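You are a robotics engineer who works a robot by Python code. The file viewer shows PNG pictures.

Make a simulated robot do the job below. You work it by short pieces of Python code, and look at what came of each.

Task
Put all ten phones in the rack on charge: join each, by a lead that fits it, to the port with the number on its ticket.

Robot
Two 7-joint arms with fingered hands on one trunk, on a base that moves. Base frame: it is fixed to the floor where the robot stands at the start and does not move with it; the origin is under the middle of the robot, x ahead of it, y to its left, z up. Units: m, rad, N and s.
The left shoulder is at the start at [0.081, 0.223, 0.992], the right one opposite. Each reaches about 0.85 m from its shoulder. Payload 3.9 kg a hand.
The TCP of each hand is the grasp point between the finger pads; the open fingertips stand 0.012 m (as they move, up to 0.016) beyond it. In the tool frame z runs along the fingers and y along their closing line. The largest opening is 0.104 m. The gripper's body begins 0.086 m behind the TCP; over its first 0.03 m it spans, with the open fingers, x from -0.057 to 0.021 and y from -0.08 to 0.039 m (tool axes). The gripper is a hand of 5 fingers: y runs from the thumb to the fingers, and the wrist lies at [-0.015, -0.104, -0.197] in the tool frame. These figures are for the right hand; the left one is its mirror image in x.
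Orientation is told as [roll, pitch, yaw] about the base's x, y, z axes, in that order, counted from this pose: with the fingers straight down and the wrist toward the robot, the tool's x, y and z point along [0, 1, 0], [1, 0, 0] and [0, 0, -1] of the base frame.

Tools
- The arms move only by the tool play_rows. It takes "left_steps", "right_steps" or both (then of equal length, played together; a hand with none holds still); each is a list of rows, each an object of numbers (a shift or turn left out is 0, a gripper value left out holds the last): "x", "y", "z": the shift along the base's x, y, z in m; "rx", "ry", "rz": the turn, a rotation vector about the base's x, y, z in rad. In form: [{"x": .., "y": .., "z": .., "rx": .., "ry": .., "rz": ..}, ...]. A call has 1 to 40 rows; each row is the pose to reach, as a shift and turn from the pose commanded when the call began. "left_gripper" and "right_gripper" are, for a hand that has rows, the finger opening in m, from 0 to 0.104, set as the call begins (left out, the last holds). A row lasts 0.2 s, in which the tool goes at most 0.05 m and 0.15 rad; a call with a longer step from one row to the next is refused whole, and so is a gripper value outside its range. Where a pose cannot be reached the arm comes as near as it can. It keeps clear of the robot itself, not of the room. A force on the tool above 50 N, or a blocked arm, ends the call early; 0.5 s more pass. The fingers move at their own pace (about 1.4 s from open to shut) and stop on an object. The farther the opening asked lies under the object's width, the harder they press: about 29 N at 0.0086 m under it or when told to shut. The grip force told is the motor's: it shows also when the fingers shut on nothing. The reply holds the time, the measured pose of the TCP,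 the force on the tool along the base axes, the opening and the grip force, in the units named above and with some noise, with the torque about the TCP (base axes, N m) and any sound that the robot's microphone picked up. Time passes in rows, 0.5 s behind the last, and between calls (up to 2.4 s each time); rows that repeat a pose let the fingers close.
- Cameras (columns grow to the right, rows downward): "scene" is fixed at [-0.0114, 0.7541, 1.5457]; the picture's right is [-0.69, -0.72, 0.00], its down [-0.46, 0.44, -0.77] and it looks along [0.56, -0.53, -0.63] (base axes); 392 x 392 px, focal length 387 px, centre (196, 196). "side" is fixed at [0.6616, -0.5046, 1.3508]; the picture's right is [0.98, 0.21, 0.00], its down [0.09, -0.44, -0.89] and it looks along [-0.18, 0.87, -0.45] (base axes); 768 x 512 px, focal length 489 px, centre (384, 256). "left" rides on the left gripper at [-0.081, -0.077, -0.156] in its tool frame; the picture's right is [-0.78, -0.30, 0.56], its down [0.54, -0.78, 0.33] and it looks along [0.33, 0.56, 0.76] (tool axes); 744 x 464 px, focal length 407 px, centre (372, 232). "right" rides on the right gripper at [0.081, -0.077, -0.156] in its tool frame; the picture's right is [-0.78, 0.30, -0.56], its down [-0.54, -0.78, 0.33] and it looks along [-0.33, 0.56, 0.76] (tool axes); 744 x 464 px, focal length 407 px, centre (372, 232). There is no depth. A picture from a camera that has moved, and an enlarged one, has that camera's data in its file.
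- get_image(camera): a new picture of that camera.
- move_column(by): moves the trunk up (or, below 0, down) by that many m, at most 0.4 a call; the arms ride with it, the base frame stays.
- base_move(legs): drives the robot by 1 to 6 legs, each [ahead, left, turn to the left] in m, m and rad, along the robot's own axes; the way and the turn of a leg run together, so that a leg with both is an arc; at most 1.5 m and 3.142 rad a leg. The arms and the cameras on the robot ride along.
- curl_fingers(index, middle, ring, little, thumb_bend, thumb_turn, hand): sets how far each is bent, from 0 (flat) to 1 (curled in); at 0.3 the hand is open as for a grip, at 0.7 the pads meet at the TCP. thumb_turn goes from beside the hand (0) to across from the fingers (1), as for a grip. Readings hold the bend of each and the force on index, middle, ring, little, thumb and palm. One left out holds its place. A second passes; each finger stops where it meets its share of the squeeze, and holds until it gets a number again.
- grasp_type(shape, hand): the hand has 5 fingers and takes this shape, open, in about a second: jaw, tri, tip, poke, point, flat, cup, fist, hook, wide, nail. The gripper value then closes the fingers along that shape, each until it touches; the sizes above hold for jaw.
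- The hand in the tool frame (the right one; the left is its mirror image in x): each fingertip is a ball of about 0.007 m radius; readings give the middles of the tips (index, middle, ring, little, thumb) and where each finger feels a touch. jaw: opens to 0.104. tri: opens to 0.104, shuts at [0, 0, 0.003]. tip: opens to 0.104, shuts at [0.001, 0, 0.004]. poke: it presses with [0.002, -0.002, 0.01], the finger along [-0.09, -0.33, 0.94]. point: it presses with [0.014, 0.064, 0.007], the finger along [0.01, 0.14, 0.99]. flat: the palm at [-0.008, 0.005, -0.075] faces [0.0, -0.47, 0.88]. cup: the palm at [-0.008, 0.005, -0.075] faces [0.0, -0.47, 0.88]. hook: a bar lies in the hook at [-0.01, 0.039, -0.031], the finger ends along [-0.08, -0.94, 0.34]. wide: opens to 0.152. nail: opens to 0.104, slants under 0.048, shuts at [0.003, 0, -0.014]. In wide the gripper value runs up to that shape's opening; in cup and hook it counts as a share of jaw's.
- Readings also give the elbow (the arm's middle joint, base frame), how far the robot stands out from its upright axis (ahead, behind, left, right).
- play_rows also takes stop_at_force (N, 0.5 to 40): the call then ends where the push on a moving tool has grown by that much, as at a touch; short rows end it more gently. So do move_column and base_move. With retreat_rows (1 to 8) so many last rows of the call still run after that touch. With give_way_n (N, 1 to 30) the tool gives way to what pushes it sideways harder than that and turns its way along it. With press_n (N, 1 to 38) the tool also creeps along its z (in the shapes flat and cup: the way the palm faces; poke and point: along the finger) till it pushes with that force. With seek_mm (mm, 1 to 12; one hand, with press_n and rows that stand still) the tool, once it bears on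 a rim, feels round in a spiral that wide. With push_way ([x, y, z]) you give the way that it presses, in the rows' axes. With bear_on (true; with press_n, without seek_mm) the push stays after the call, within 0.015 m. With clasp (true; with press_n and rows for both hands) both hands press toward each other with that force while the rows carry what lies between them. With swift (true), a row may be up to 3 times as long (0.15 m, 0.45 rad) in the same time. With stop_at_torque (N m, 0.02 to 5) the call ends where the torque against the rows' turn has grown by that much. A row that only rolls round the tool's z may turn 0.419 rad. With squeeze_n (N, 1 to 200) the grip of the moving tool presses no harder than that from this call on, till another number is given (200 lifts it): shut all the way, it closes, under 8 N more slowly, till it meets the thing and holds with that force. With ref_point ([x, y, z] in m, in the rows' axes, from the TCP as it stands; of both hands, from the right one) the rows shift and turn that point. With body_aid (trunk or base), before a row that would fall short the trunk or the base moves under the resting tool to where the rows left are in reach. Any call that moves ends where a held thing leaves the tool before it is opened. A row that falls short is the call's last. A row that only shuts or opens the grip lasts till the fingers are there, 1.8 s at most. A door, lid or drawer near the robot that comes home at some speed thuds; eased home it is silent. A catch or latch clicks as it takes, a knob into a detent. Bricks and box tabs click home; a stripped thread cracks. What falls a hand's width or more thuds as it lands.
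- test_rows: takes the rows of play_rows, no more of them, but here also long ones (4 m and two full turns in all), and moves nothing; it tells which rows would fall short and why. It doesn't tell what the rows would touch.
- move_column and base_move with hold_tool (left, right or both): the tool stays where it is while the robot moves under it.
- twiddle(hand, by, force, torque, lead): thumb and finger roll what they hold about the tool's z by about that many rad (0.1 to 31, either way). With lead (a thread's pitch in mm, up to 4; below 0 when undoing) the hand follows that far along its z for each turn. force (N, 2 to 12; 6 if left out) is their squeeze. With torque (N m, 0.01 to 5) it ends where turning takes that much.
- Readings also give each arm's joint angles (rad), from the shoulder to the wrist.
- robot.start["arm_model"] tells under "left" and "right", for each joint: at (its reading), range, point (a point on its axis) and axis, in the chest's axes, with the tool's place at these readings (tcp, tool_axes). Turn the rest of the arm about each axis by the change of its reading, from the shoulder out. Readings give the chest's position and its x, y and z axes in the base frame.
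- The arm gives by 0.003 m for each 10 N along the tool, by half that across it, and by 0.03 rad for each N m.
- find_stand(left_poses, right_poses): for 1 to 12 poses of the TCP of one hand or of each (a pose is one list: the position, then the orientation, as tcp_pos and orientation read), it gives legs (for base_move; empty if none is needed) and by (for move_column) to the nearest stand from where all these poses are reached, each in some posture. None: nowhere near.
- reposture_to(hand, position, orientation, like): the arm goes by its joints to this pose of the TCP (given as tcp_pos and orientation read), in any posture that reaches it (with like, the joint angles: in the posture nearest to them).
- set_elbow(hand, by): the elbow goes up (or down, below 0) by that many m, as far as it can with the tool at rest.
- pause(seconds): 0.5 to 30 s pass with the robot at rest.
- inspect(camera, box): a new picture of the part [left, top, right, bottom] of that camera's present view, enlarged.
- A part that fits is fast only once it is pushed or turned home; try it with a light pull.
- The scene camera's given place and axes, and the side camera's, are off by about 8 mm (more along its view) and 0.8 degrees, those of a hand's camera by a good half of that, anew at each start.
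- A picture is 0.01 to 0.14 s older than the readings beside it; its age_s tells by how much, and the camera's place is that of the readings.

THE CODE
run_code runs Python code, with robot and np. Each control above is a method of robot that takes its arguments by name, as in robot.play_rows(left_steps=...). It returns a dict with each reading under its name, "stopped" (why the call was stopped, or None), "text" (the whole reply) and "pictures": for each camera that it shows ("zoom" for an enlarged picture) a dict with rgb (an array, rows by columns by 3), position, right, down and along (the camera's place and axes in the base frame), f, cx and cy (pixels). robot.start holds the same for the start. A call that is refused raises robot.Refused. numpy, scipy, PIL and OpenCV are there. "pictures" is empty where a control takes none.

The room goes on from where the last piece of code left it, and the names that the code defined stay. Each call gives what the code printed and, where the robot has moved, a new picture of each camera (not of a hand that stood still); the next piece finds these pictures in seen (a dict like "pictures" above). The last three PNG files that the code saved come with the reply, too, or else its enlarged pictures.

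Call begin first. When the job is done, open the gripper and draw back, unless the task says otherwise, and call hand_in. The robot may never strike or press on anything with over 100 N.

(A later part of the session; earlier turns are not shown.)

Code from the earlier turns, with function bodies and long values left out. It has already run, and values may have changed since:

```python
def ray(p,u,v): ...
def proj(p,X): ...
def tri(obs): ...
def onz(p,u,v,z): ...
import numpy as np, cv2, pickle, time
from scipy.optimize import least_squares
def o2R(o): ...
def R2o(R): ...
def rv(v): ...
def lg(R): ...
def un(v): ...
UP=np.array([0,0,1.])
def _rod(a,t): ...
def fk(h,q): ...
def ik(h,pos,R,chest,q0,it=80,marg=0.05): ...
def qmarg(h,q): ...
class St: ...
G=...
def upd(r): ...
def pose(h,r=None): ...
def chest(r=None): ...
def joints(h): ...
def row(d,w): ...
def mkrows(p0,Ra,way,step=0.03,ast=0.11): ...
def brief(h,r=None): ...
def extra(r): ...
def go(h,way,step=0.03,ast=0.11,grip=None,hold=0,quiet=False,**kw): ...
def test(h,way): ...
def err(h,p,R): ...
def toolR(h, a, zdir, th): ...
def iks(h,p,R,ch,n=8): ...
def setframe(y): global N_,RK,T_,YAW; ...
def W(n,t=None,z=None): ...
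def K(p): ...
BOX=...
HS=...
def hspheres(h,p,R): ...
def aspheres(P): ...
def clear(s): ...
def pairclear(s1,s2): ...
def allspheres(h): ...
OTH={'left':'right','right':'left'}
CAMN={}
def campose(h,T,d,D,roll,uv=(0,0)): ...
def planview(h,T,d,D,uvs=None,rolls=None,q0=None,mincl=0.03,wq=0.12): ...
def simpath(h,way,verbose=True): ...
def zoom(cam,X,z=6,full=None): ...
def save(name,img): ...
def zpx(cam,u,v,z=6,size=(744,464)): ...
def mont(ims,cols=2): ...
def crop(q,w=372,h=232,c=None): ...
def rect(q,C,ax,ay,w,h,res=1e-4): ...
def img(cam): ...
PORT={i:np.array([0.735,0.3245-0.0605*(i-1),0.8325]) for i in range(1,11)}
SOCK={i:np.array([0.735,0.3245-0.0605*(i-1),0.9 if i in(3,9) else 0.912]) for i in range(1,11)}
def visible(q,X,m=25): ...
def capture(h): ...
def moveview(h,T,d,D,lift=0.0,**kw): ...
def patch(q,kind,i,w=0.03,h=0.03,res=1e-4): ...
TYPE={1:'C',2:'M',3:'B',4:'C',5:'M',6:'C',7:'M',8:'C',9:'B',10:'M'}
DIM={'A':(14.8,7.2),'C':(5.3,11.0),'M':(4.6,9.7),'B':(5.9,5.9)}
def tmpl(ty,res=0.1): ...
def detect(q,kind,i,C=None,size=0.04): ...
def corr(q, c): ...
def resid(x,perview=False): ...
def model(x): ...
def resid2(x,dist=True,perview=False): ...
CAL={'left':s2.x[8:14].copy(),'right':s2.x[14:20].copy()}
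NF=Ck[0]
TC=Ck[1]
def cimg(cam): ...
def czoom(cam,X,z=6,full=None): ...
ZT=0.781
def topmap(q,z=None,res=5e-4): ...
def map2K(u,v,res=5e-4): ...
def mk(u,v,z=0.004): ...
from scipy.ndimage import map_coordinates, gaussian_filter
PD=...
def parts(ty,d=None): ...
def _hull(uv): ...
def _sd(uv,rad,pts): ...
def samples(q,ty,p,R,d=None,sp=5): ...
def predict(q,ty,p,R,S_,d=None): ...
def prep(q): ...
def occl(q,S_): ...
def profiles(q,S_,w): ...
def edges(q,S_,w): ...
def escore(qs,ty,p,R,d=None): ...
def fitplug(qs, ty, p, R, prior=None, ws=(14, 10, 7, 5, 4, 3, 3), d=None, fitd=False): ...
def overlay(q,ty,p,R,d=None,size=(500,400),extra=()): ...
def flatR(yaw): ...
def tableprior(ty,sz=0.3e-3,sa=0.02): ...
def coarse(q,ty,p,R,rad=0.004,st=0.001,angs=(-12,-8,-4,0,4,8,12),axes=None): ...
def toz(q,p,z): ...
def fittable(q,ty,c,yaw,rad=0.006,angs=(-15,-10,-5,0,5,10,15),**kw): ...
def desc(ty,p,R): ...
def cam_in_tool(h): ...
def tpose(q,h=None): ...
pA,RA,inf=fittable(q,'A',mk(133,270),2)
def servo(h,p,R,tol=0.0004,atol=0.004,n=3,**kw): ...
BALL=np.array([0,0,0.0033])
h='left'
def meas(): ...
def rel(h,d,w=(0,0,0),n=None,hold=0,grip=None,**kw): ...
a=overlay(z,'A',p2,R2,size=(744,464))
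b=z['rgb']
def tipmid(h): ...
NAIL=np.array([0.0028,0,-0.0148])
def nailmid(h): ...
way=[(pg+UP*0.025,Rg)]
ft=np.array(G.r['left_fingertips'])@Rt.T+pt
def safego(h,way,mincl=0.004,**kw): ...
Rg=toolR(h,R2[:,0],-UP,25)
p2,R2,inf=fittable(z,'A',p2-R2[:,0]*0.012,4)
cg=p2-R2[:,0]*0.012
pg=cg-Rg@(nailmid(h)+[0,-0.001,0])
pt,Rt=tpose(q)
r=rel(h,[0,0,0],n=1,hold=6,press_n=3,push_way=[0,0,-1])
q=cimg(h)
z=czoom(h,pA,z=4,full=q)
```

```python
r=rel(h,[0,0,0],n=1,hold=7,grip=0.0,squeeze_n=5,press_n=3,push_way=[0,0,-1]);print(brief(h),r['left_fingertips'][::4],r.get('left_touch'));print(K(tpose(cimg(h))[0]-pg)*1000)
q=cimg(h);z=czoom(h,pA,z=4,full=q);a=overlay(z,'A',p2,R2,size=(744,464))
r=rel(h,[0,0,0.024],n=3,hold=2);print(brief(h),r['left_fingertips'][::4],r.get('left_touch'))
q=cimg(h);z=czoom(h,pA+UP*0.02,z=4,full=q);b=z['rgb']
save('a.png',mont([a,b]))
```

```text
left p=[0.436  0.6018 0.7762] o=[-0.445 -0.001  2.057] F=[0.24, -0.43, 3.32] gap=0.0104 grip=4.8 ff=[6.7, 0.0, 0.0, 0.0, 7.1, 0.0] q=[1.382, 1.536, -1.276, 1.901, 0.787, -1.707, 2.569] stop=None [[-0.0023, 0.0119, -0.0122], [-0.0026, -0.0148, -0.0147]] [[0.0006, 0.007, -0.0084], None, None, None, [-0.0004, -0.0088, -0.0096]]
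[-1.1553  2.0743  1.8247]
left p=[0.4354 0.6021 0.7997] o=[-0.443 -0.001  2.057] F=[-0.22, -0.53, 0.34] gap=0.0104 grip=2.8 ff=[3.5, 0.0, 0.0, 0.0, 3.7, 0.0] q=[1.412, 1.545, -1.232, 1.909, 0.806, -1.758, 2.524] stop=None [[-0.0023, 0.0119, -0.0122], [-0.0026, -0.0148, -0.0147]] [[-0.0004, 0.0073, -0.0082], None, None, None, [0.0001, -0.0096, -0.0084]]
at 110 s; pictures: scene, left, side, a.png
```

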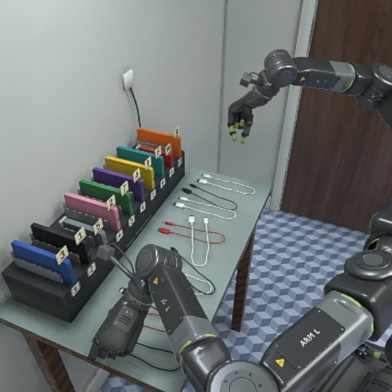

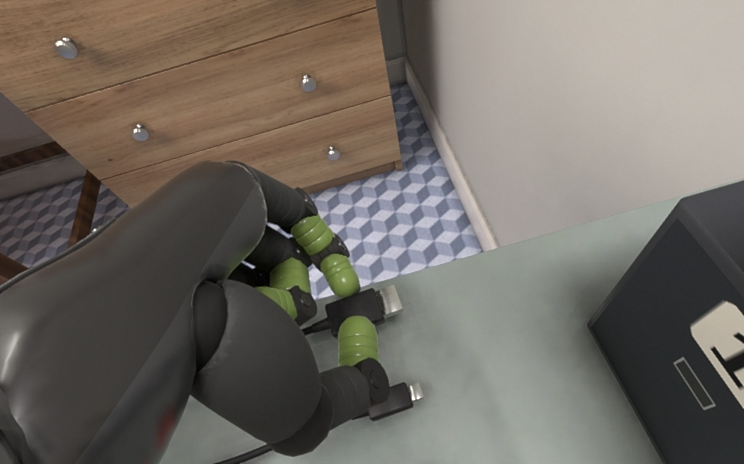

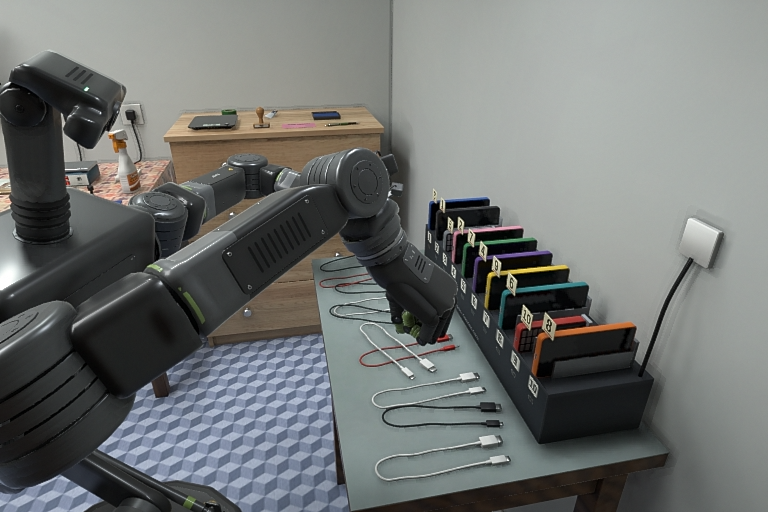

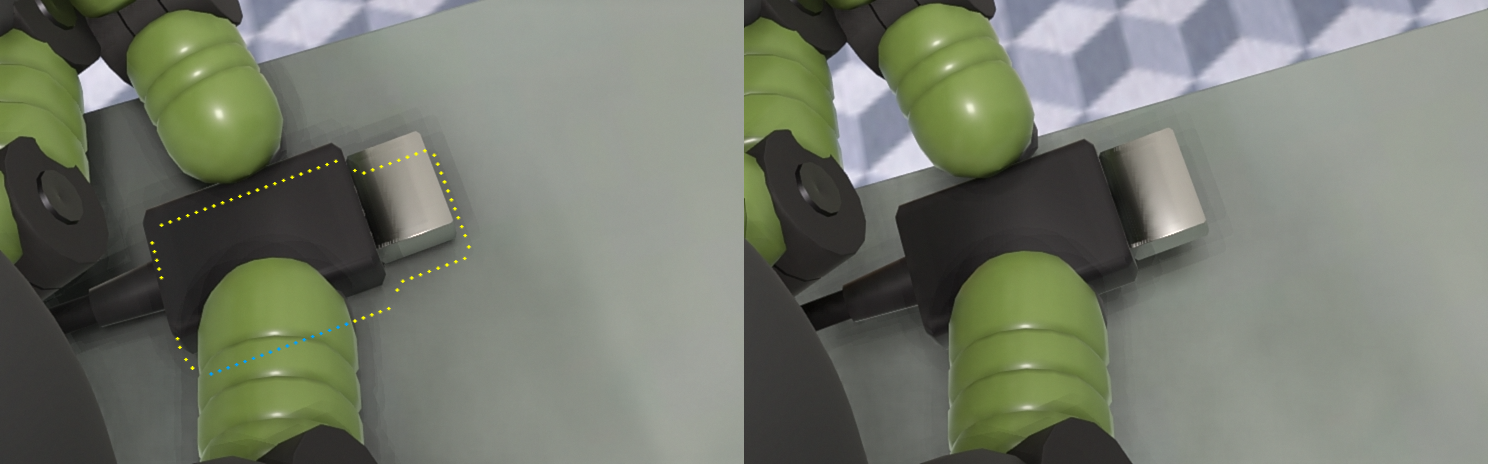

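```python
def inhand(h,ty,guess,z=6,rad=0.003,sp=2.5e-3,sa=0.25,ws=(10,7,5,4,3,3),useco=True):
    # guess: (p,R) of the plug in the tool frame
    q=cimg(h);pt,Rt=tpose(q);p=pt+Rt@guess[0];R=Rt@guess[1];zq=czoom(h,p-R[:,0]*0.004,z=z,full=q)
    pr=lambda a,b:np.r_[(a-b[:,0]*0.01-p+R[:,0]*0.01)/sp,lg(b@R.T)/sa]
    res=[fitplug([zq],ty,p,R,pr,ws=ws)]
    if useco:
        for s,p1,R1 in coarse(zq,ty,p,R,rad,angs=(-10,-5,0,5,10))[:2]:res.append(fitplug([zq],ty,p1,R1,pr,ws=ws))
    p1,R1,inf=max(res,key=lambda r:r[2]['score'])
    return (Rt.T@(p1-pt),Rt.T@R1),zq,(p1,R1),inf
def gdesc(g,ty):
    c=g[0]-g[1][:,0]*PD[ty][0]*5e-4;return 'c(tool) %s axis %s y %s'%(np.round(c*1000,1),np.round(g[1][:,0],3),np.round(g[1][:,1],3))
g=(Rg.T@(p2-pg),Rg.T@R2);print(gdesc(g,'A'));ims=[]
for sq in (5,10,16):
    r=rel(h,[0,0,0],n=1,hold=3,grip=0.0,squeeze_n=sq);print(sq,r['left_finger_gap'],r['left_grip_force'],r['left_finger forces'],r['left_fingertips'][::4],r.get('left_touch'))
    g,zq,pw,inf=inhand(h,'A',g);print(gdesc(g,'A'),desc('A',*pw),inf['inl'],inf['score']);ims.append(overlay(zq,'A',*pw,size=(500,464)))
save('a.png',mont(ims,3))
```

```text
c(tool) [ -0.8  -1.  -10.6] axis [-0.903  0.004  0.43 ] y [ 0.004  1.    -0.002]
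5 0.0104 3.0 [3.6, 0.0, 0.1, 0.0, 3.6, 0.1] [[-0.0023, 0.0119, -0.0122], [-0.0026, -0.0148, -0.0147]] [[-0.0006, 0.0054, -0.0093], None, None, None, [0.0001, -0.0091, -0.0079]]
c(tool) [ 0.2 -0.4 -7. ] axis [-0.927 -0.029  0.373] y [-0.087  0.986 -0.14 ] centre [0.6347 0.3808 0.8055] yaw 2.9 pitch 3.5 roll 9.6 0.8376623376623377 13.406337
10 0.01 4.6 [4.4, 0.1, 0.0, 0.1, 4.5, 0.0] [[-0.004, 0.0109, -0.0126], [-0.0026, -0.0148, -0.0147]] [[-0.0014, 0.0062, -0.0087], None, None, None, [-0.0008, -0.01, -0.0082]]
c(tool) [ 0.  -0.3 -6.8] axis [-0.927 -0.035  0.374] y [-0.096  0.985 -0.146] centre [0.6349 0.3807 0.8054] yaw 2.5 pitch 3.4 roll 10.2 0.8461538461538461 13.444457
16 0.0099 6.9 [7.0, 0.0, 0.0, 0.1, 7.2, 0.0] [[-0.0025, 0.0112, -0.0131], [-0.0026, -0.0148, -0.0147]] [[-0.0002, 0.0058, -0.0075], None, None, None, [0.0011, -0.0102, -0.0071]]
c(tool) [ 0.3 -0.4 -6.8] axis [-0.931 -0.007  0.364] y [-0.076  0.981 -0.177] centre [0.6346 0.3807 0.8053] yaw 4.2 pitch 4.0 roll 11.3 0.8269230769230769 13.291003
at 113 s; pictures: scene, side, a.png
```

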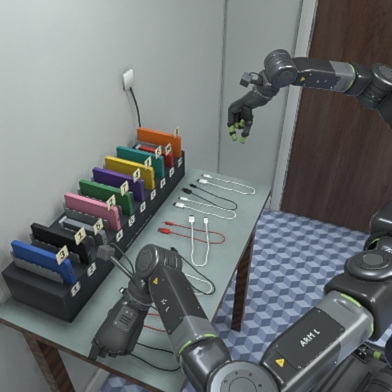

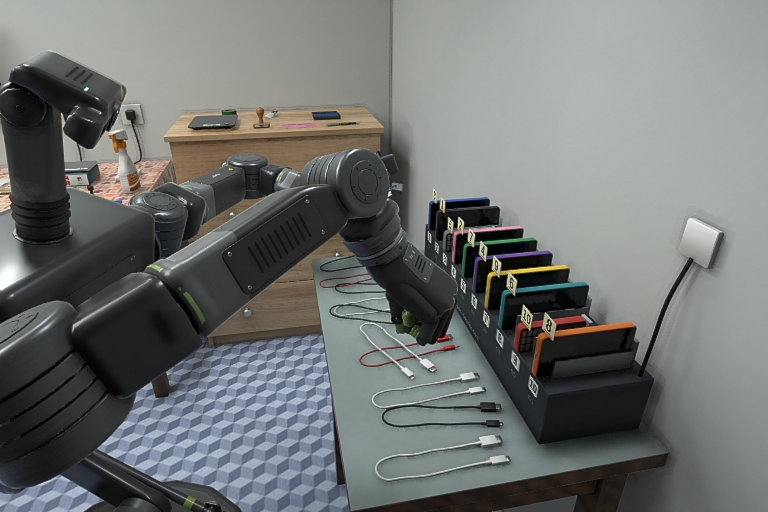

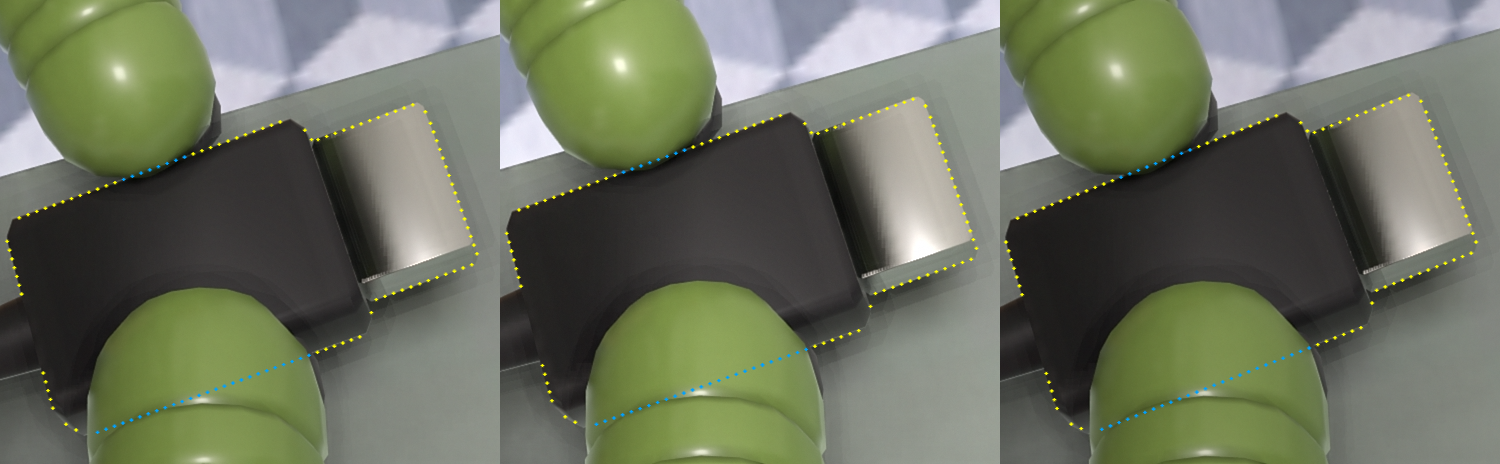

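```python
def plugR(kind,sgn=1):
    # desired plug frame at a rack port (flat) or a phone socket (on edge)
    if kind=='P':return np.array([N_,T_*sgn,UP*sgn]).T
    return np.array([N_,UP*sgn,-T_*sgn]).T
def toolfor(g,p,R):
    Rt=R@g[1].T;return p-Rt@g[0],Rt
g0=(Rg.T@(p2-pg)+[0.001,0,0.002],Rg.T@R2)
pT,RT=toolfor(g0,W(PORT[1])-N_*(0.009+0.03),plugR('P'))
p0,Ra=pose(h)
r=safego(h,[(p0+UP*0.03,Ra),(pT,RT)],step=0.012,hold=1);print(brief(h))
ok=moveview('right',W(PORT[1])-N_*0.035,W(0.25,1,-0.2),0.36)
F=cimg('right');z1=czoom('right',W(PORT[1])-N_*0.03,full=F);cL=cimg('left');z2=czoom('right',cL['position'],z=3,full=F)
im=z2['rgb'].copy();u,v=proj(z2,cL['position']);cv2.drawMarker(im,(int(u),int(v)),(255,0,255),cv2.MARKER_CROSS,14,1);print(np.linalg.norm(cL['position']-F['position'])/z2['f']*1000,'mm/px')
save('a.png',mont([z1,im]))
```

```text
left p=[0.507  0.5606 0.825 ] o=[-0.446 -0.003  1.975] F=[0.1, -0.7, -0.1] gap=0.0099 grip=7.3 ff=[7.1, 0.0, 0.1, 0.0, 7.1, 0.0] q=[1.466, 1.319, -1.155, 1.785, 0.742, -1.864, 2.416] stop=None
right view (-180, (-180, 20)) [ 0.4 -1.4  0.2] None
0.24455234839841558 mm/px
at 120 s; pictures: scene, right, left, side, a.png
```

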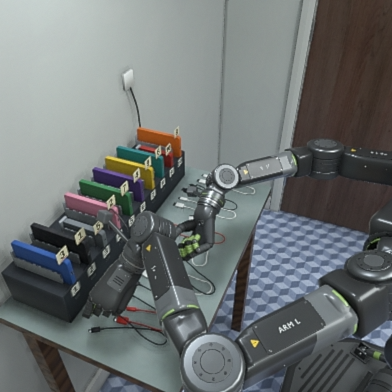

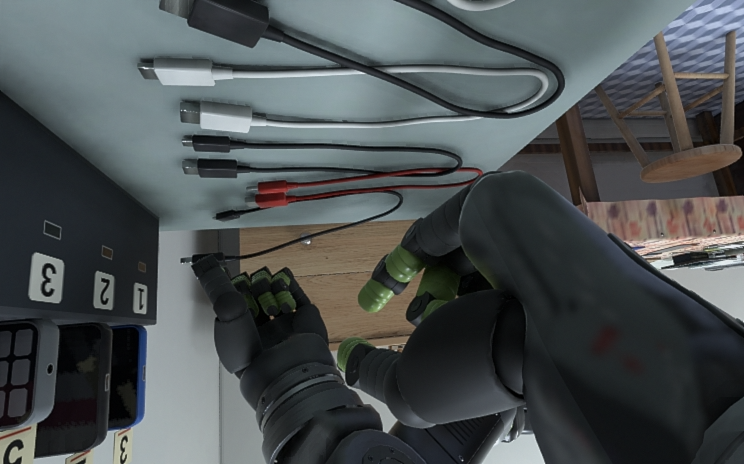

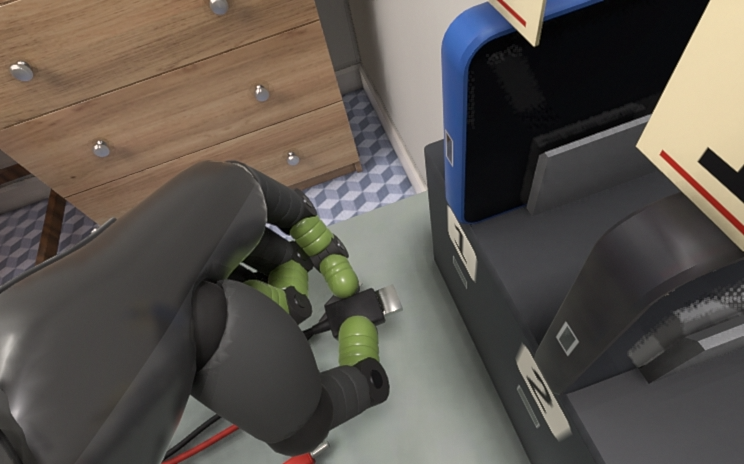

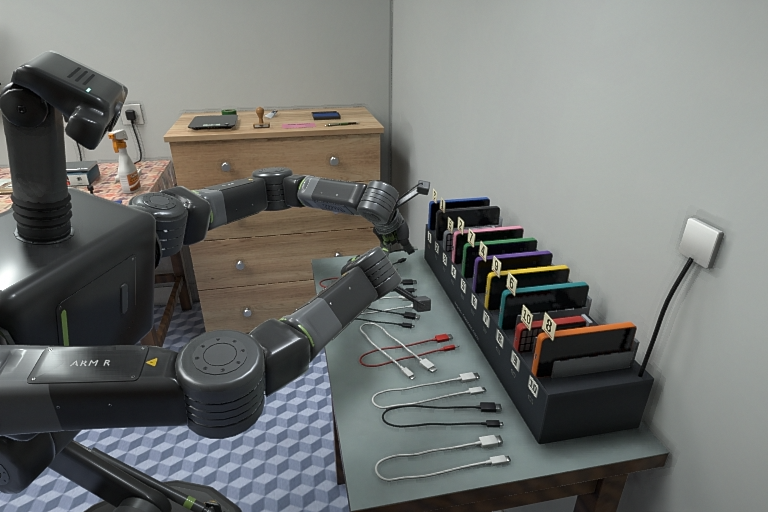

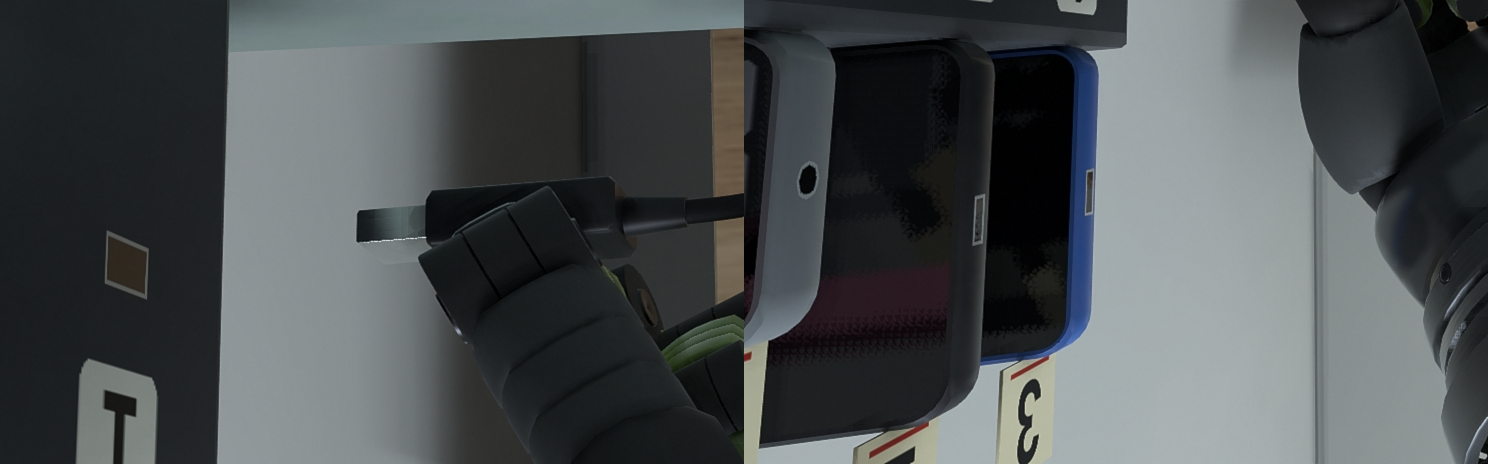

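```python
def feat(kind,i): return W((PORT if kind=='P' else SOCK)[i])
def detect2(q,kind,i,rad=0.003):
    # search in the picture plane, so that it works at grazing angles too
    ty='A' if kind=='P' else TYPE[i];C=feat(kind,i);w,hh=np.array(DIM[ty])*5e-4;im=q['rgb'].astype(np.float32).min(2);im=gaussian_filter(im,0.6)
    def ring(o):
        if ty=='B':a=np.linspace(0,2*np.pi,48,endpoint=False);P=np.c_[np.cos(a),np.sin(a)]*(w+o)
        else:
            s=np.linspace(-0.8,0.8,12);P=np.vstack([np.c_[s*w,s*0+k*(hh+o)] for k in(-1,1)]+[np.c_[s*0+k*(w+o),s*hh] for k in(-1,1)])
        return proj(q,C+P[:,:1]*T_+P[:,1:]*UP)-0.5
    rim=ring(-3.5e-4);inn=ring(-1.3e-3);out=ring(6e-4)
    m=rad*q['f']/np.linalg.norm(C-q['position'])
    def score(D):
        v=lambda P:map_coordinates(im,[P[None,:,1]+D[:,1:],P[None,:,0]+D[:,:1]],order=1,mode='nearest')
        a=v(rim);b=v(inn);c=v(out) if kind=='P' else b
        return np.sqrt(np.clip(a-np.maximum(b,c),0,None)+1).mean(1)**2-1
    g=np.arange(-m,m+.1,1);D=np.stack(np.meshgrid(g,g),-1).reshape(-1,2);s=score(D);d=D[s.argmax()]
    g=np.arange(-2,2.1,0.25);D=d+np.stack(np.meshgrid(g,g),-1).reshape(-1,2);s=score(D);wt=np.maximum(s-0.9*s.max(),0)+1e-9;d=(D*wt[:,None]).sum(0)/wt.sum()
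    return proj(q,C)+d,s.max()
def solvecorr(obs,sp=7e-4,sa=1.5e-3):
    def f(c):
        r=[c/np.r_[[sp]*3,[sa]*3]*0.3]
        for q,X,uv in obs:r.append(proj(corr(q,c),X)-uv)
        return np.concatenate(r)
    s=least_squares(f,np.zeros(6),x_scale=1e-3,loss='soft_l1',f_scale=1.0);return s.x,s.fun[6:]
def refine(cam,feats,F=None,zs=(),rad=0.003,**kw):
    F=F or cimg(cam);obs=[];zs=list(zs);info=[]
    for kind,i in feats:
        X=feat(kind,i);H,Wd=F['rgb'].shape[:2];u,v=proj(F,X)
        if not(8<u<Wd-8 and 8<v<H-8):continue
        q=None
        for z in zs:
            u,v=proj(z,X)
            if 70<u<z['rgb'].shape[1]-70 and 70<v<z['rgb'].shape[0]-70:q=z
        if q is None:q=czoom(cam,X,full=F);zs.append(q)
        uv,s=detect2(q,kind,i,rad);info.append((kind+str(i),int(s),np.round(uv-proj(q,X),1).tolist()))
        if s>14:obs.append((q,X,uv))
    if not obs:return np.zeros(6),info
    c,res=solvecorr(obs,**kw);return c,(info,np.round(np.abs(res).max(),1))
CAL['side']=np.zeros(6);CAL['scene']=np.zeros(6)
c,info=refine('side',[('P',10),('P',9),('P',8),('P',7),('P',6),('P',5),('P',3),('S',10),('S',9),('S',8),('S',6),('S',4)],rad=0.016,sp=0.01,sa=0.015);print(c*1000,info)
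Fs=cimg('side')
a=corr(czoom('side',cL['position'],full=Fs),c);b=corr(czoom('side',F['position'],full=Fs),c);ims=[]
for q,cc in((a,cL),(b,F)):
    im=q['rgb'].copy()
    for ax,col in (('right',(255,0,0)),('down',(0,255,0)),('along',(0,128,255))):
        cv2.line(im,tuple(proj(q,cc['position']).astype(int).tolist()),tuple(proj(q,cc['position']+0.02*cc[ax]).astype(int).tolist()),col,1)
    ims.append(im)
save('a.png',mont(ims))
```

```text
[-0.0089  2.0554 -0.7222  2.3768  3.3025 -0.4222] ([('P10', 52, [-11.2, -2.1]), ('P9', 44, [-10.9, -1.3]), ('P8', 36, [-10.8, -0.6]), ('P7', 24, [-10.5, -0.0]), ('P6', 22, [-10.5, 0.4]), ('P5', 19, [-10.2, 0.9]), ('P3', 12, [-10.0, 1.5]), ('S10', 43, [-11.3, -2.3]), ('S9', 62, [-11.0, -1.4]), ('S8', 39, [-10.8, -0.9]), ('S6', 33, [-10.5, 0.4]), ('S4', 45, [-10.1, 1.2])], np.float64(0.1))
at 120 s; pictures: a.png
```

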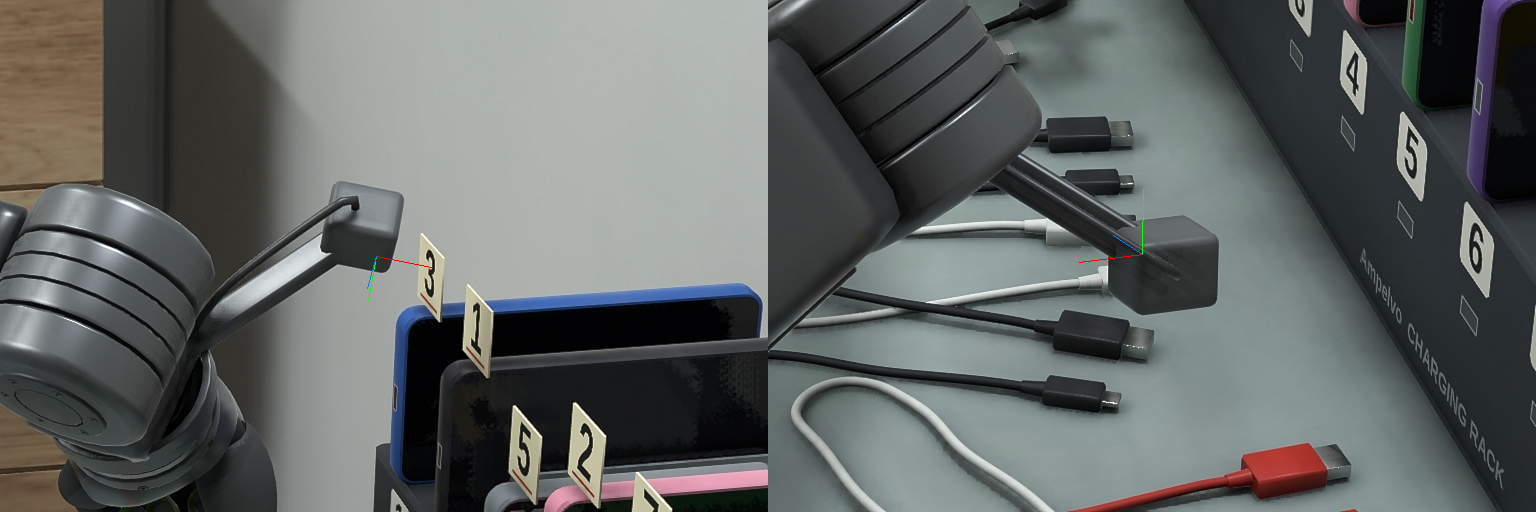

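```python
CAL['side']=c.copy()
HS[-1]=np.r_[CAMN['right'][0]-CAMN['right'][1][:,2]*0.012,0.019]
BOX[:]=[([0.450,TC-0.362,0.0],[0.93,TC+0.362,0.781]),([NF,TC-0.31,0.775],[0.91,TC+0.31,0.876]),([NF-0.004,TC-0.28,0.87],[0.91,TC+0.28,0.949]),([NF+0.004,TC-0.287,0.94],[0.75,TC+0.287,0.977]),([0.93,-3,0],[2,3,3])]
tk=tri([(a,431,276),(cL,497,3)]);print(tk)
print('ticket tops',K(onz(a,420,233,0.977)))
FL=cimg('left');FR=cimg('right')
zl=czoom('left',W(PORT[1])-N_*0.04,full=FL);zr=czoom('right',W(PORT[1])-N_*0.025,full=FR)
cl,info=refine('left',[('P',1),('P',2),('S',1),('S',2)],FL);print(cl*1000,info)
cr,info=refine('right',[('P',1),('P',2),('P',3),('S',1),('S',3)],FR,[zr]);print(cr*1000,info)
zl=corr(zl,cl);zr=corr(zr,cr);pt,Rt=tpose(corr(FL,cl))
p,R=pt+Rt@g[0],Rt@g[1]
for pg_,Rg_ in[(p,R),(pt+Rt@g0[0],Rt@g0[1])]:
    p1,R1,inf=fitplug([zl,zr],'A',pg_,Rg_,ws=(16,12,8,5,4,3,3));print(desc('A',p1,R1),inf,gdesc((Rt.T@(p1-pt),Rt.T@R1),'A'))
save('a.png',mont([overlay(z,'A',p1,R1,size=(744,464)) for z in(zl,zr)]))
```

```text
(array([0.5579, 0.5623, 0.9655]), [array([-8.6,  8.3]), array([ 21.4, -27.5])])
ticket tops [0.7407 0.3227 0.977 ]
[ 1.1294  0.7726 -0.5199 -0.2303 -1.3428 -1.8602] ([('P1', 31, [-13.3, -10.0]), ('P2', 38, [-20.1, -14.9]), ('S1', 61, [-21.2, -14.0]), ('S2', 58, [-37.7, -24.6])], np.float64(0.5))
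[ 0.0787 -2.3445 -0.1065 -0.051   0.5146 -0.8439] ([('P1', 48, [-2.1, 16.5]), ('P2', 65, [-1.8, 20.2]), ('P3', 104, [-2.0, 25.9]), ('S1', 58, [-2.6, 17.3]), ('S3', 145, [-2.7, 27.9])], np.float64(0.2))
centre [0.6843 0.3138 0.8297] yaw 2.1 pitch -0.0 roll 6.3 {'d': array([24. , 16. ,  8. ,  9. , 12. ,  4.5,  1.1]), 'n': 227, 'inl': 0.7577092511013216, 'score': np.float32(10.39877)} c(tool) [-0.1 -1.  -7.8] axis [-0.901  0.038  0.431] y [-0.011  0.994 -0.111]
centre [0.6843 0.3139 0.8296] yaw 2.1 pitch 0.0 roll 5.8 {'d': array([24. , 16. ,  8. ,  9. , 12. ,  4.5,  1.1]), 'n': 224, 'inl': 0.7589285714285714, 'score': np.float32(10.537587)} c(tool) [-0.1 -1.  -7.7] axis [-0.902  0.038  0.43 ] y [-0.008  0.995 -0.103]
at 120 s; pictures: a.png
```

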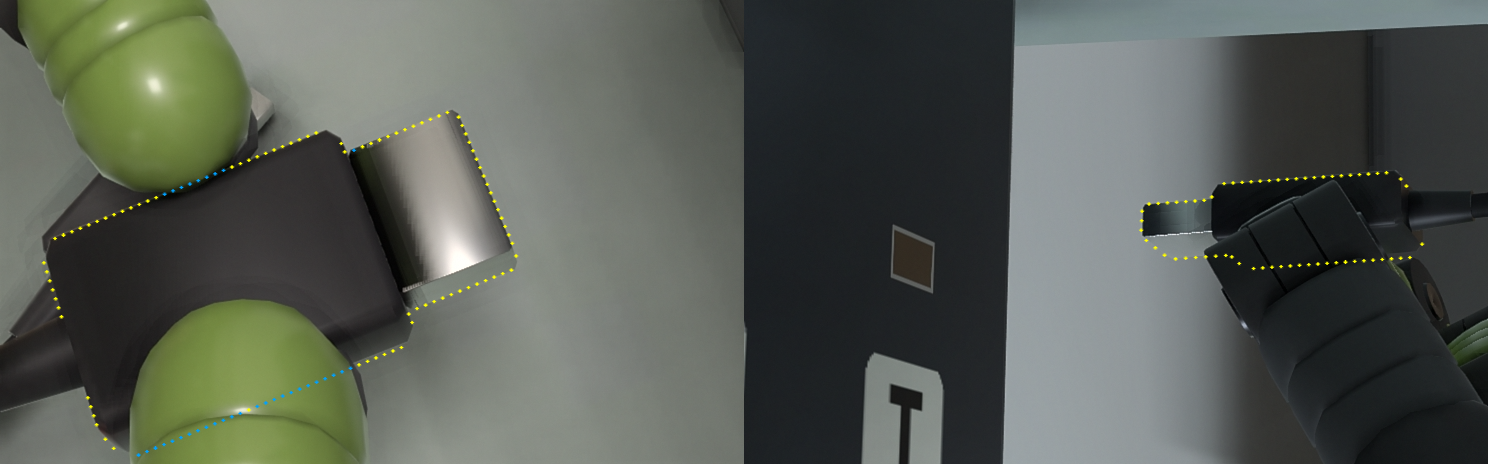

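```python
g=(Rt.T@(p1-pt),Rt.T@R1)
def tipof(ty,p,R):return p+R[:,0]*PD[ty][3]*1e-3
def moveplug(h,ty,pw,gap,kind,i,sgn=1,off=(0,0),n=None,**kw):
    # pw: measured world pose of the plug; bring its tip to 'gap' before the mouth
    Rd=plugR(kind,sgn);tip=tipof(ty,*pw);td=feat(kind,i)-N_*gap+T_*off[0]+UP*off[1];w=lg(Rd@pw[1].T);pt=tpose(cimg(h))[0]
    d=td-(pt+rv(w)@(tip-pt))
    return rel(h,d,w,n=n or max(2,int(np.linalg.norm(d)/0.008)+1),hold=1,**kw)
def two(h,ty,g,f1,f2,o=None,sp=2e-3):
    o=o or OTH[h];F1=cimg(h);F2=cimg(o);pt,Rt=tpose(F1);p,R=pt+Rt@g[0],Rt@g[1]
    z1=czoom(h,p-R[:,0]*0.004,full=F1);z2=czoom(o,p+R[:,0]*0.004,full=F2)
    c1,i1=refine(h,f1,F1,[z1]);c2,i2=refine(o,f2,F2,[z2]) if f2 else (np.zeros(6),None)
    z1=corr(z1,c1);z2=corr(z2,c2);pt,Rt=tpose(corr(F1,c1));p,R=pt+Rt@g[0],Rt@g[1]
    p1,R1,inf=fitplug([z1,z2],ty,p,R,lambda a,b:np.r_[(a-p)/sp,lg(b@R.T)/0.1],ws=(12,8,5,4,3,3))
    return (p1,R1),(Rt.T@(p1-pt),Rt.T@R1),(z1,z2),(inf,i1,i2)
def rep(ty,pw,kind,i,sgn=1):
    e=K(tipof(ty,*pw)-feat(kind,i))*1000;w=np.degrees(K(lg(pw[1]@plugR(kind,sgn).T)))
    return 'tip n,t,z %s  roll,pitchdown,yaw %s'%(np.round(e,1),np.round(w,1))
moveplug(h,'A',(p1,R1),0.006,'P',1);print(brief(h))
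pw,g,zz,inf=two(h,'A',g,[('P',1),('P',2),('S',1),('S',2)],[('P',1),('P',2),('P',3)]);print(rep('A',pw,'P',1),gdesc(g,'A'),inf)
save('a.png',mont([overlay(z,'A',*pw,size=(744,464),extra=[feat('P',1)]) for z in zz]))
```

```text
left p=[0.5305 0.5721 0.8262] o=[-0.444  0.099  1.933] F=[0.0, 0.2, -0.5] gap=0.0099 grip=7.4 ff=[7.1, 0.0, 0.0, 0.1, 7.2, 0.0] q=[1.477, 1.312, -1.114, 1.679, 0.808, -1.754, 2.332] stop=None
tip n,t,z [-3.7 -0.5 -6.6]  roll,pitchdown,yaw [ 3.3 -5.9 -2.7] c(tool) [ 0.3 -0.5 -6.9] axis [-0.942 -0.015  0.335] y [-0.081  0.98  -0.183] ({'d': array([24. , 16. ,  8. ,  9. , 12. ,  4.5,  1.1]), 'n': 178, 'inl': 0.7528089887640449, 'score': np.float32(8.814455)}, ([('P1', 1, [-17.3, -19.4]), ('P2', 16, [-20.9, -29.0]), ('S1', 15, [-46.5, -63.4]), ('S2', 18, [10.0, 57.2])], np.float64(0.2)), ([('P1', 23, [-2.9, 16.9]), ('P2', 57, [-2.6, 20.6]), ('P3', 102, [-2.9, 26.4])], np.float64(0.2)))
at 121 s; pictures: scene, left, side, a.png
```

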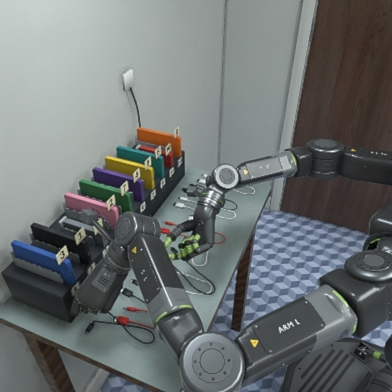

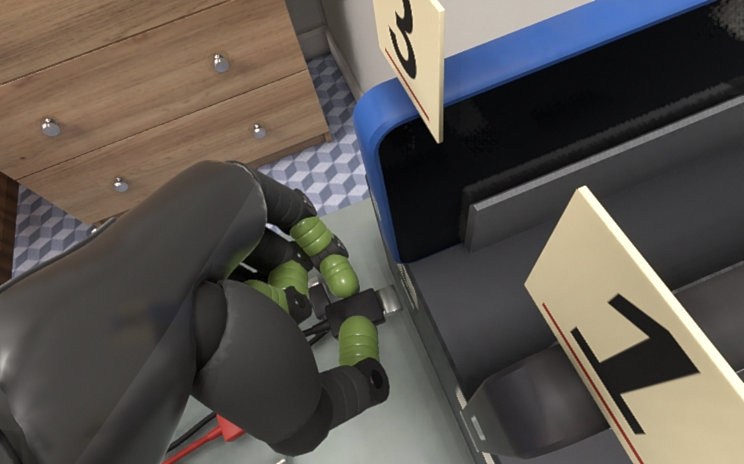

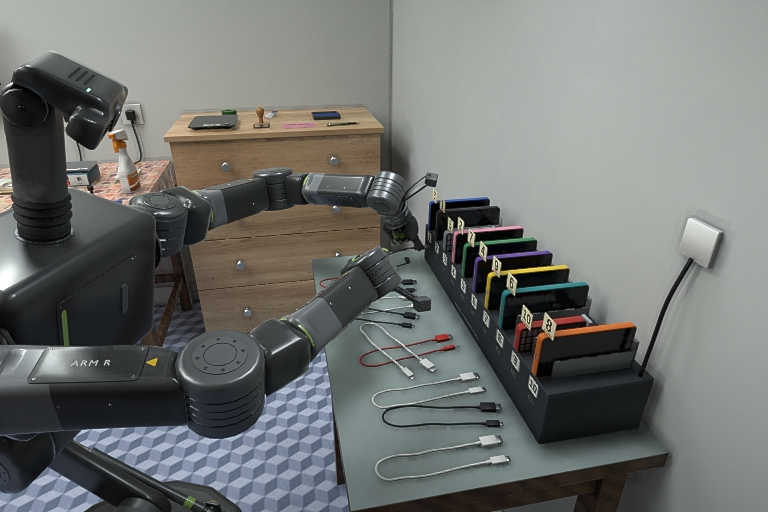

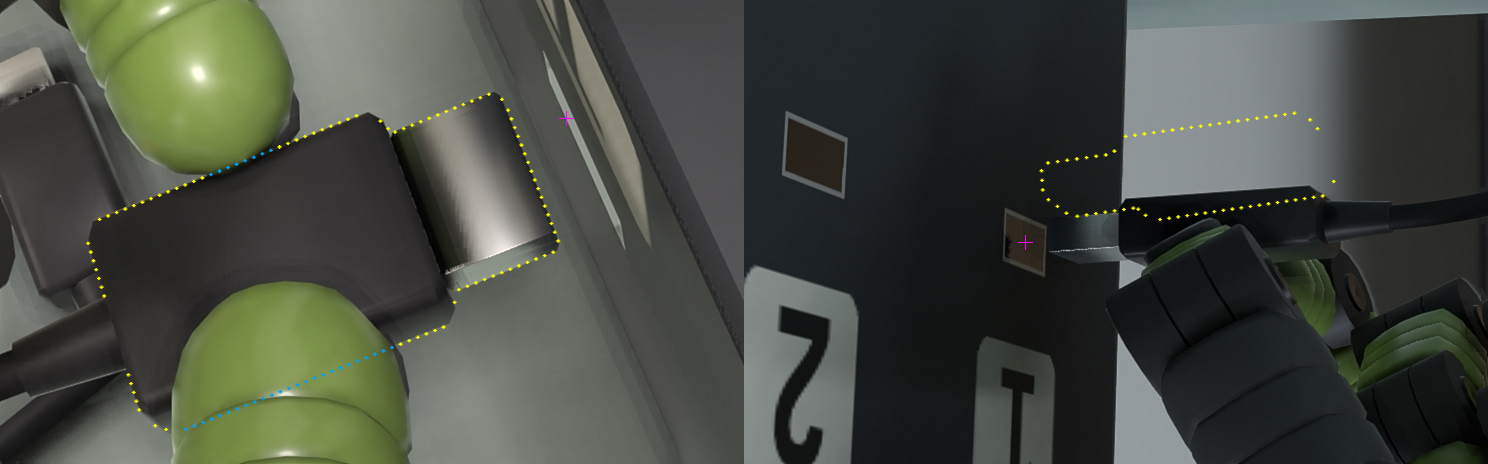

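```python
def detect3(q,kind,i,rad=0.003):
    ty='A' if kind=='P' else TYPE[i];C=feat(kind,i);w,hh=np.array(DIM[ty])*5e-4;im=gaussian_filter(np.sqrt(q['rgb'].astype(np.float32)+8)*20,(0.7,0.7,0))
    if ty=='B':a=np.linspace(0,2*np.pi,13);cs=np.c_[np.cos(a),np.sin(a)]*w*0.98;ns=3
    else:cs=np.array([[-w,-hh],[w,-hh],[w,hh],[-w,hh],[-w,-hh]]);ns=9
    uv=proj(q,C+cs[:,:1]*T_+cs[:,1:]*UP)-0.5;c0=proj(q,C)-0.5;A=[];B=[]
    for a,b in zip(uv[:-1],uv[1:]):
        e=un(b-a);n=np.array([e[1],-e[0]]);n*=np.sign(n@((a+b)/2-c0))
        for s in np.linspace(0.15,0.85,ns):A.append(a+(b-a)*s-n*1.2);B.append(a+(b-a)*s+n*1.2)
    A=np.array(A);B=np.array(B);m=rad*q['f']/np.linalg.norm(C-q['position'])
    def score(D):
        v=lambda P:np.stack([map_coordinates(im[...,c],[P[None,:,1]+D[:,1:],P[None,:,0]+D[:,:1]],order=1,mode='nearest') for c in range(3)],-1)
        d=v(A)-v(B);d=np.clip(d.mean(2),0,None) if kind=='P' else np.linalg.norm(d,axis=2)/1.73
        return np.exp(np.log(d+3).mean(1))-3
    g=np.arange(-m,m+.1,1.5);D=np.stack(np.meshgrid(g,g),-1).reshape(-1,2);s=score(D);d=D[s.argmax()]
    g=np.arange(-3,3.1,0.25);D=d+np.stack(np.meshgrid(g,g),-1).reshape(-1,2);s=score(D);wt=np.maximum(s-0.9*s.max(),0)+1e-9;d=(D*wt[:,None]).sum(0)/wt.sum()
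    return proj(q,C)+d,s.max()
def refine(cam,feats,F=None,zs=(),rad=0.003,c0=None,**kw):
    F=F or cimg(cam);obs=[];zs=list(zs);info=[]
    for kind,i in feats:
        X=feat(kind,i);H,Wd=F['rgb'].shape[:2];u,v=proj(F,X);gz=un(X-F['position'])@N_
        if not(8<u<Wd-8 and 8<v<H-8) or gz<0.035:continue
        q=None
        for z in zs:
            u,v=proj(z,X)
            if 90<u<z['rgb'].shape[1]-90 and 90<v<z['rgb'].shape[0]-90:q=z
        if q is None:q=czoom(cam,X,full=F);zs.append(q)
        if gz>0.2:uv,s=detect2(q,kind,i,rad);ok=s>25
        else:uv,s=detect3(q,kind,i,rad);ok=s>10
        info.append((kind+str(i),int(s),np.round(uv-proj(q,X),1).tolist()))
        if ok:obs.append((q,X,uv))
    if not obs:return np.zeros(6),info
    c,res=solvecorr(obs,**kw)
    while np.abs(res).max()>2.5 and len(obs)>1:
        obs.pop(int(np.abs(res).argmax())//2);c,res=solvecorr(obs,**kw);info.append('dropped')
    if cam in('left','right') and len(obs)>=3:CALDATA.append((cam,CAL[cam].copy(),[({k:v for k,v in q.items() if k in('position','right','down','along','f','cx','cy')},X,uv) for q,X,uv in obs]))
    return c,(info,np.round(np.abs(res).max(),1),np.round(c*1000,1).tolist())
CALDATA=[]
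g=(Rt.T@(p1-pt),Rt.T@R1)
pw,g,zz,inf=two(h,'A',g,[('P',1),('P',2)],[('P',1),('P',2),('P',3)]);print(rep('A',pw,'P',1),gdesc(g,'A'),inf)
save('a.png',mont([overlay(z,'A',*pw,size=(744,464),extra=[feat('P',1)]) for z in zz]))
```

```text
tip n,t,z [-4.4  0.1  0.1]  roll,pitchdown,yaw [-2.1 -0.8 -0.8] c(tool) [ 0.1 -0.8 -7.3] axis [-0.91   0.027  0.414] y [-0.001  0.998 -0.069] ({'d': array([24. , 16. ,  8. ,  9. , 12. ,  4.5,  1.1]), 'n': 234, 'inl': 0.782051282051282, 'score': np.float32(12.258486)}, ([('P1', 56, [-17.6, -24.2]), ('P2', 26, [-21.2, -29.9])], np.float64(0.0), [1.1, 1.6, -0.2, -1.1, 0.9, 0.0]), ([('P1', 24, [-2.9, 16.9]), ('P2', 92, [-2.6, 20.6]), ('P3', 100, [-2.9, 26.4])], np.float64(0.1), [0.3, -2.0, -0.2, 0.3, 0.4, 0.9]))
at 121 s; pictures: a.png
```

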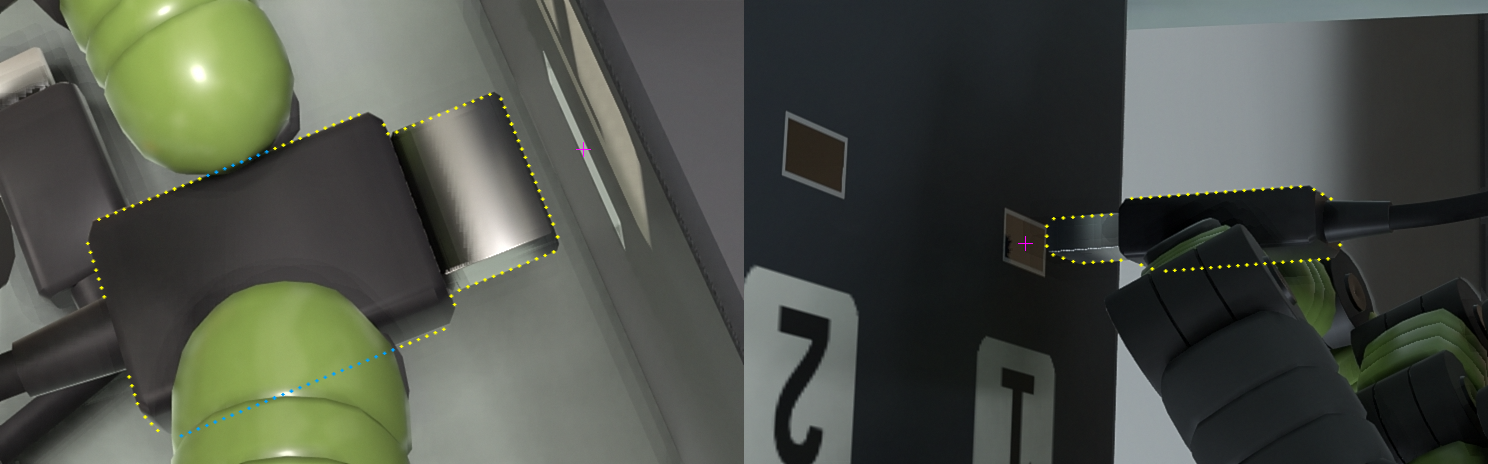

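```python
r=rel(h,N_*0.015,n=15,stop_at_force=4);print(brief(h),r['left_fingertips'][::4])
def look(h,ty,g,kind,i,f1,f2,sgn=1,show=True):
    pw,g,zz,inf=two(h,ty,g,f1,f2);print(rep(ty,pw,kind,i,sgn),gdesc(g,ty),round(inf[0]['inl'],2),inf[1],inf[2])
    if show:save('a.png',mont([overlay(z,ty,*pw,size=(744,464),extra=[feat(kind,i)]) for z in zz]))
    return pw,g
pw,g1=look(h,'A',g,'P',1,[('P',1),('P',2)],[('P',2),('P',3)])
```

```text
! ["stopped in row 10 (left hand): the force on the tool changed by as much as was asked; the commanded pose now lies on the row's line, as far along as the tool got"]
left p=[0.5366 0.5759 0.8252] o=[-0.448  0.099  1.934] F=[-3.0, -0.5, 0.5] gap=0.0087 grip=16.1 ff=[15.2, 0.0, 0.0, 0.0, 13.7, 0.1] q=[1.538, 1.304, -1.182, 1.655, 0.815, -1.738, 2.332] stop=stopped in row 10 (left hand): the force on the tool changed by as much as was asked; the commanded pose now lies on the row's line, as far along as the tool got [[-0.0071, 0.0113, -0.0134], [-0.0021, -0.0134, -0.0147]]
tip n,t,z [ 0.8  2.  -0.6]  roll,pitchdown,yaw [-5.4 -2.9 -2.9] c(tool) [ 0.9  0.  -6.3] axis [-0.924 -0.012  0.383] y [-0.013  1.    -0.   ] 0.62 [('P1', 9, [1.4, -39.8]), ('P2', 6, [-6.2, 40.8])] ([('P2', 65, [-2.4, 20.5]), ('P3', 98, [-2.7, 26.2])], np.float64(0.1), [0.3, -2.0, -0.2, 0.2, 0.4, 0.9])
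at 124 s; pictures: scene, left, side, a.png
```

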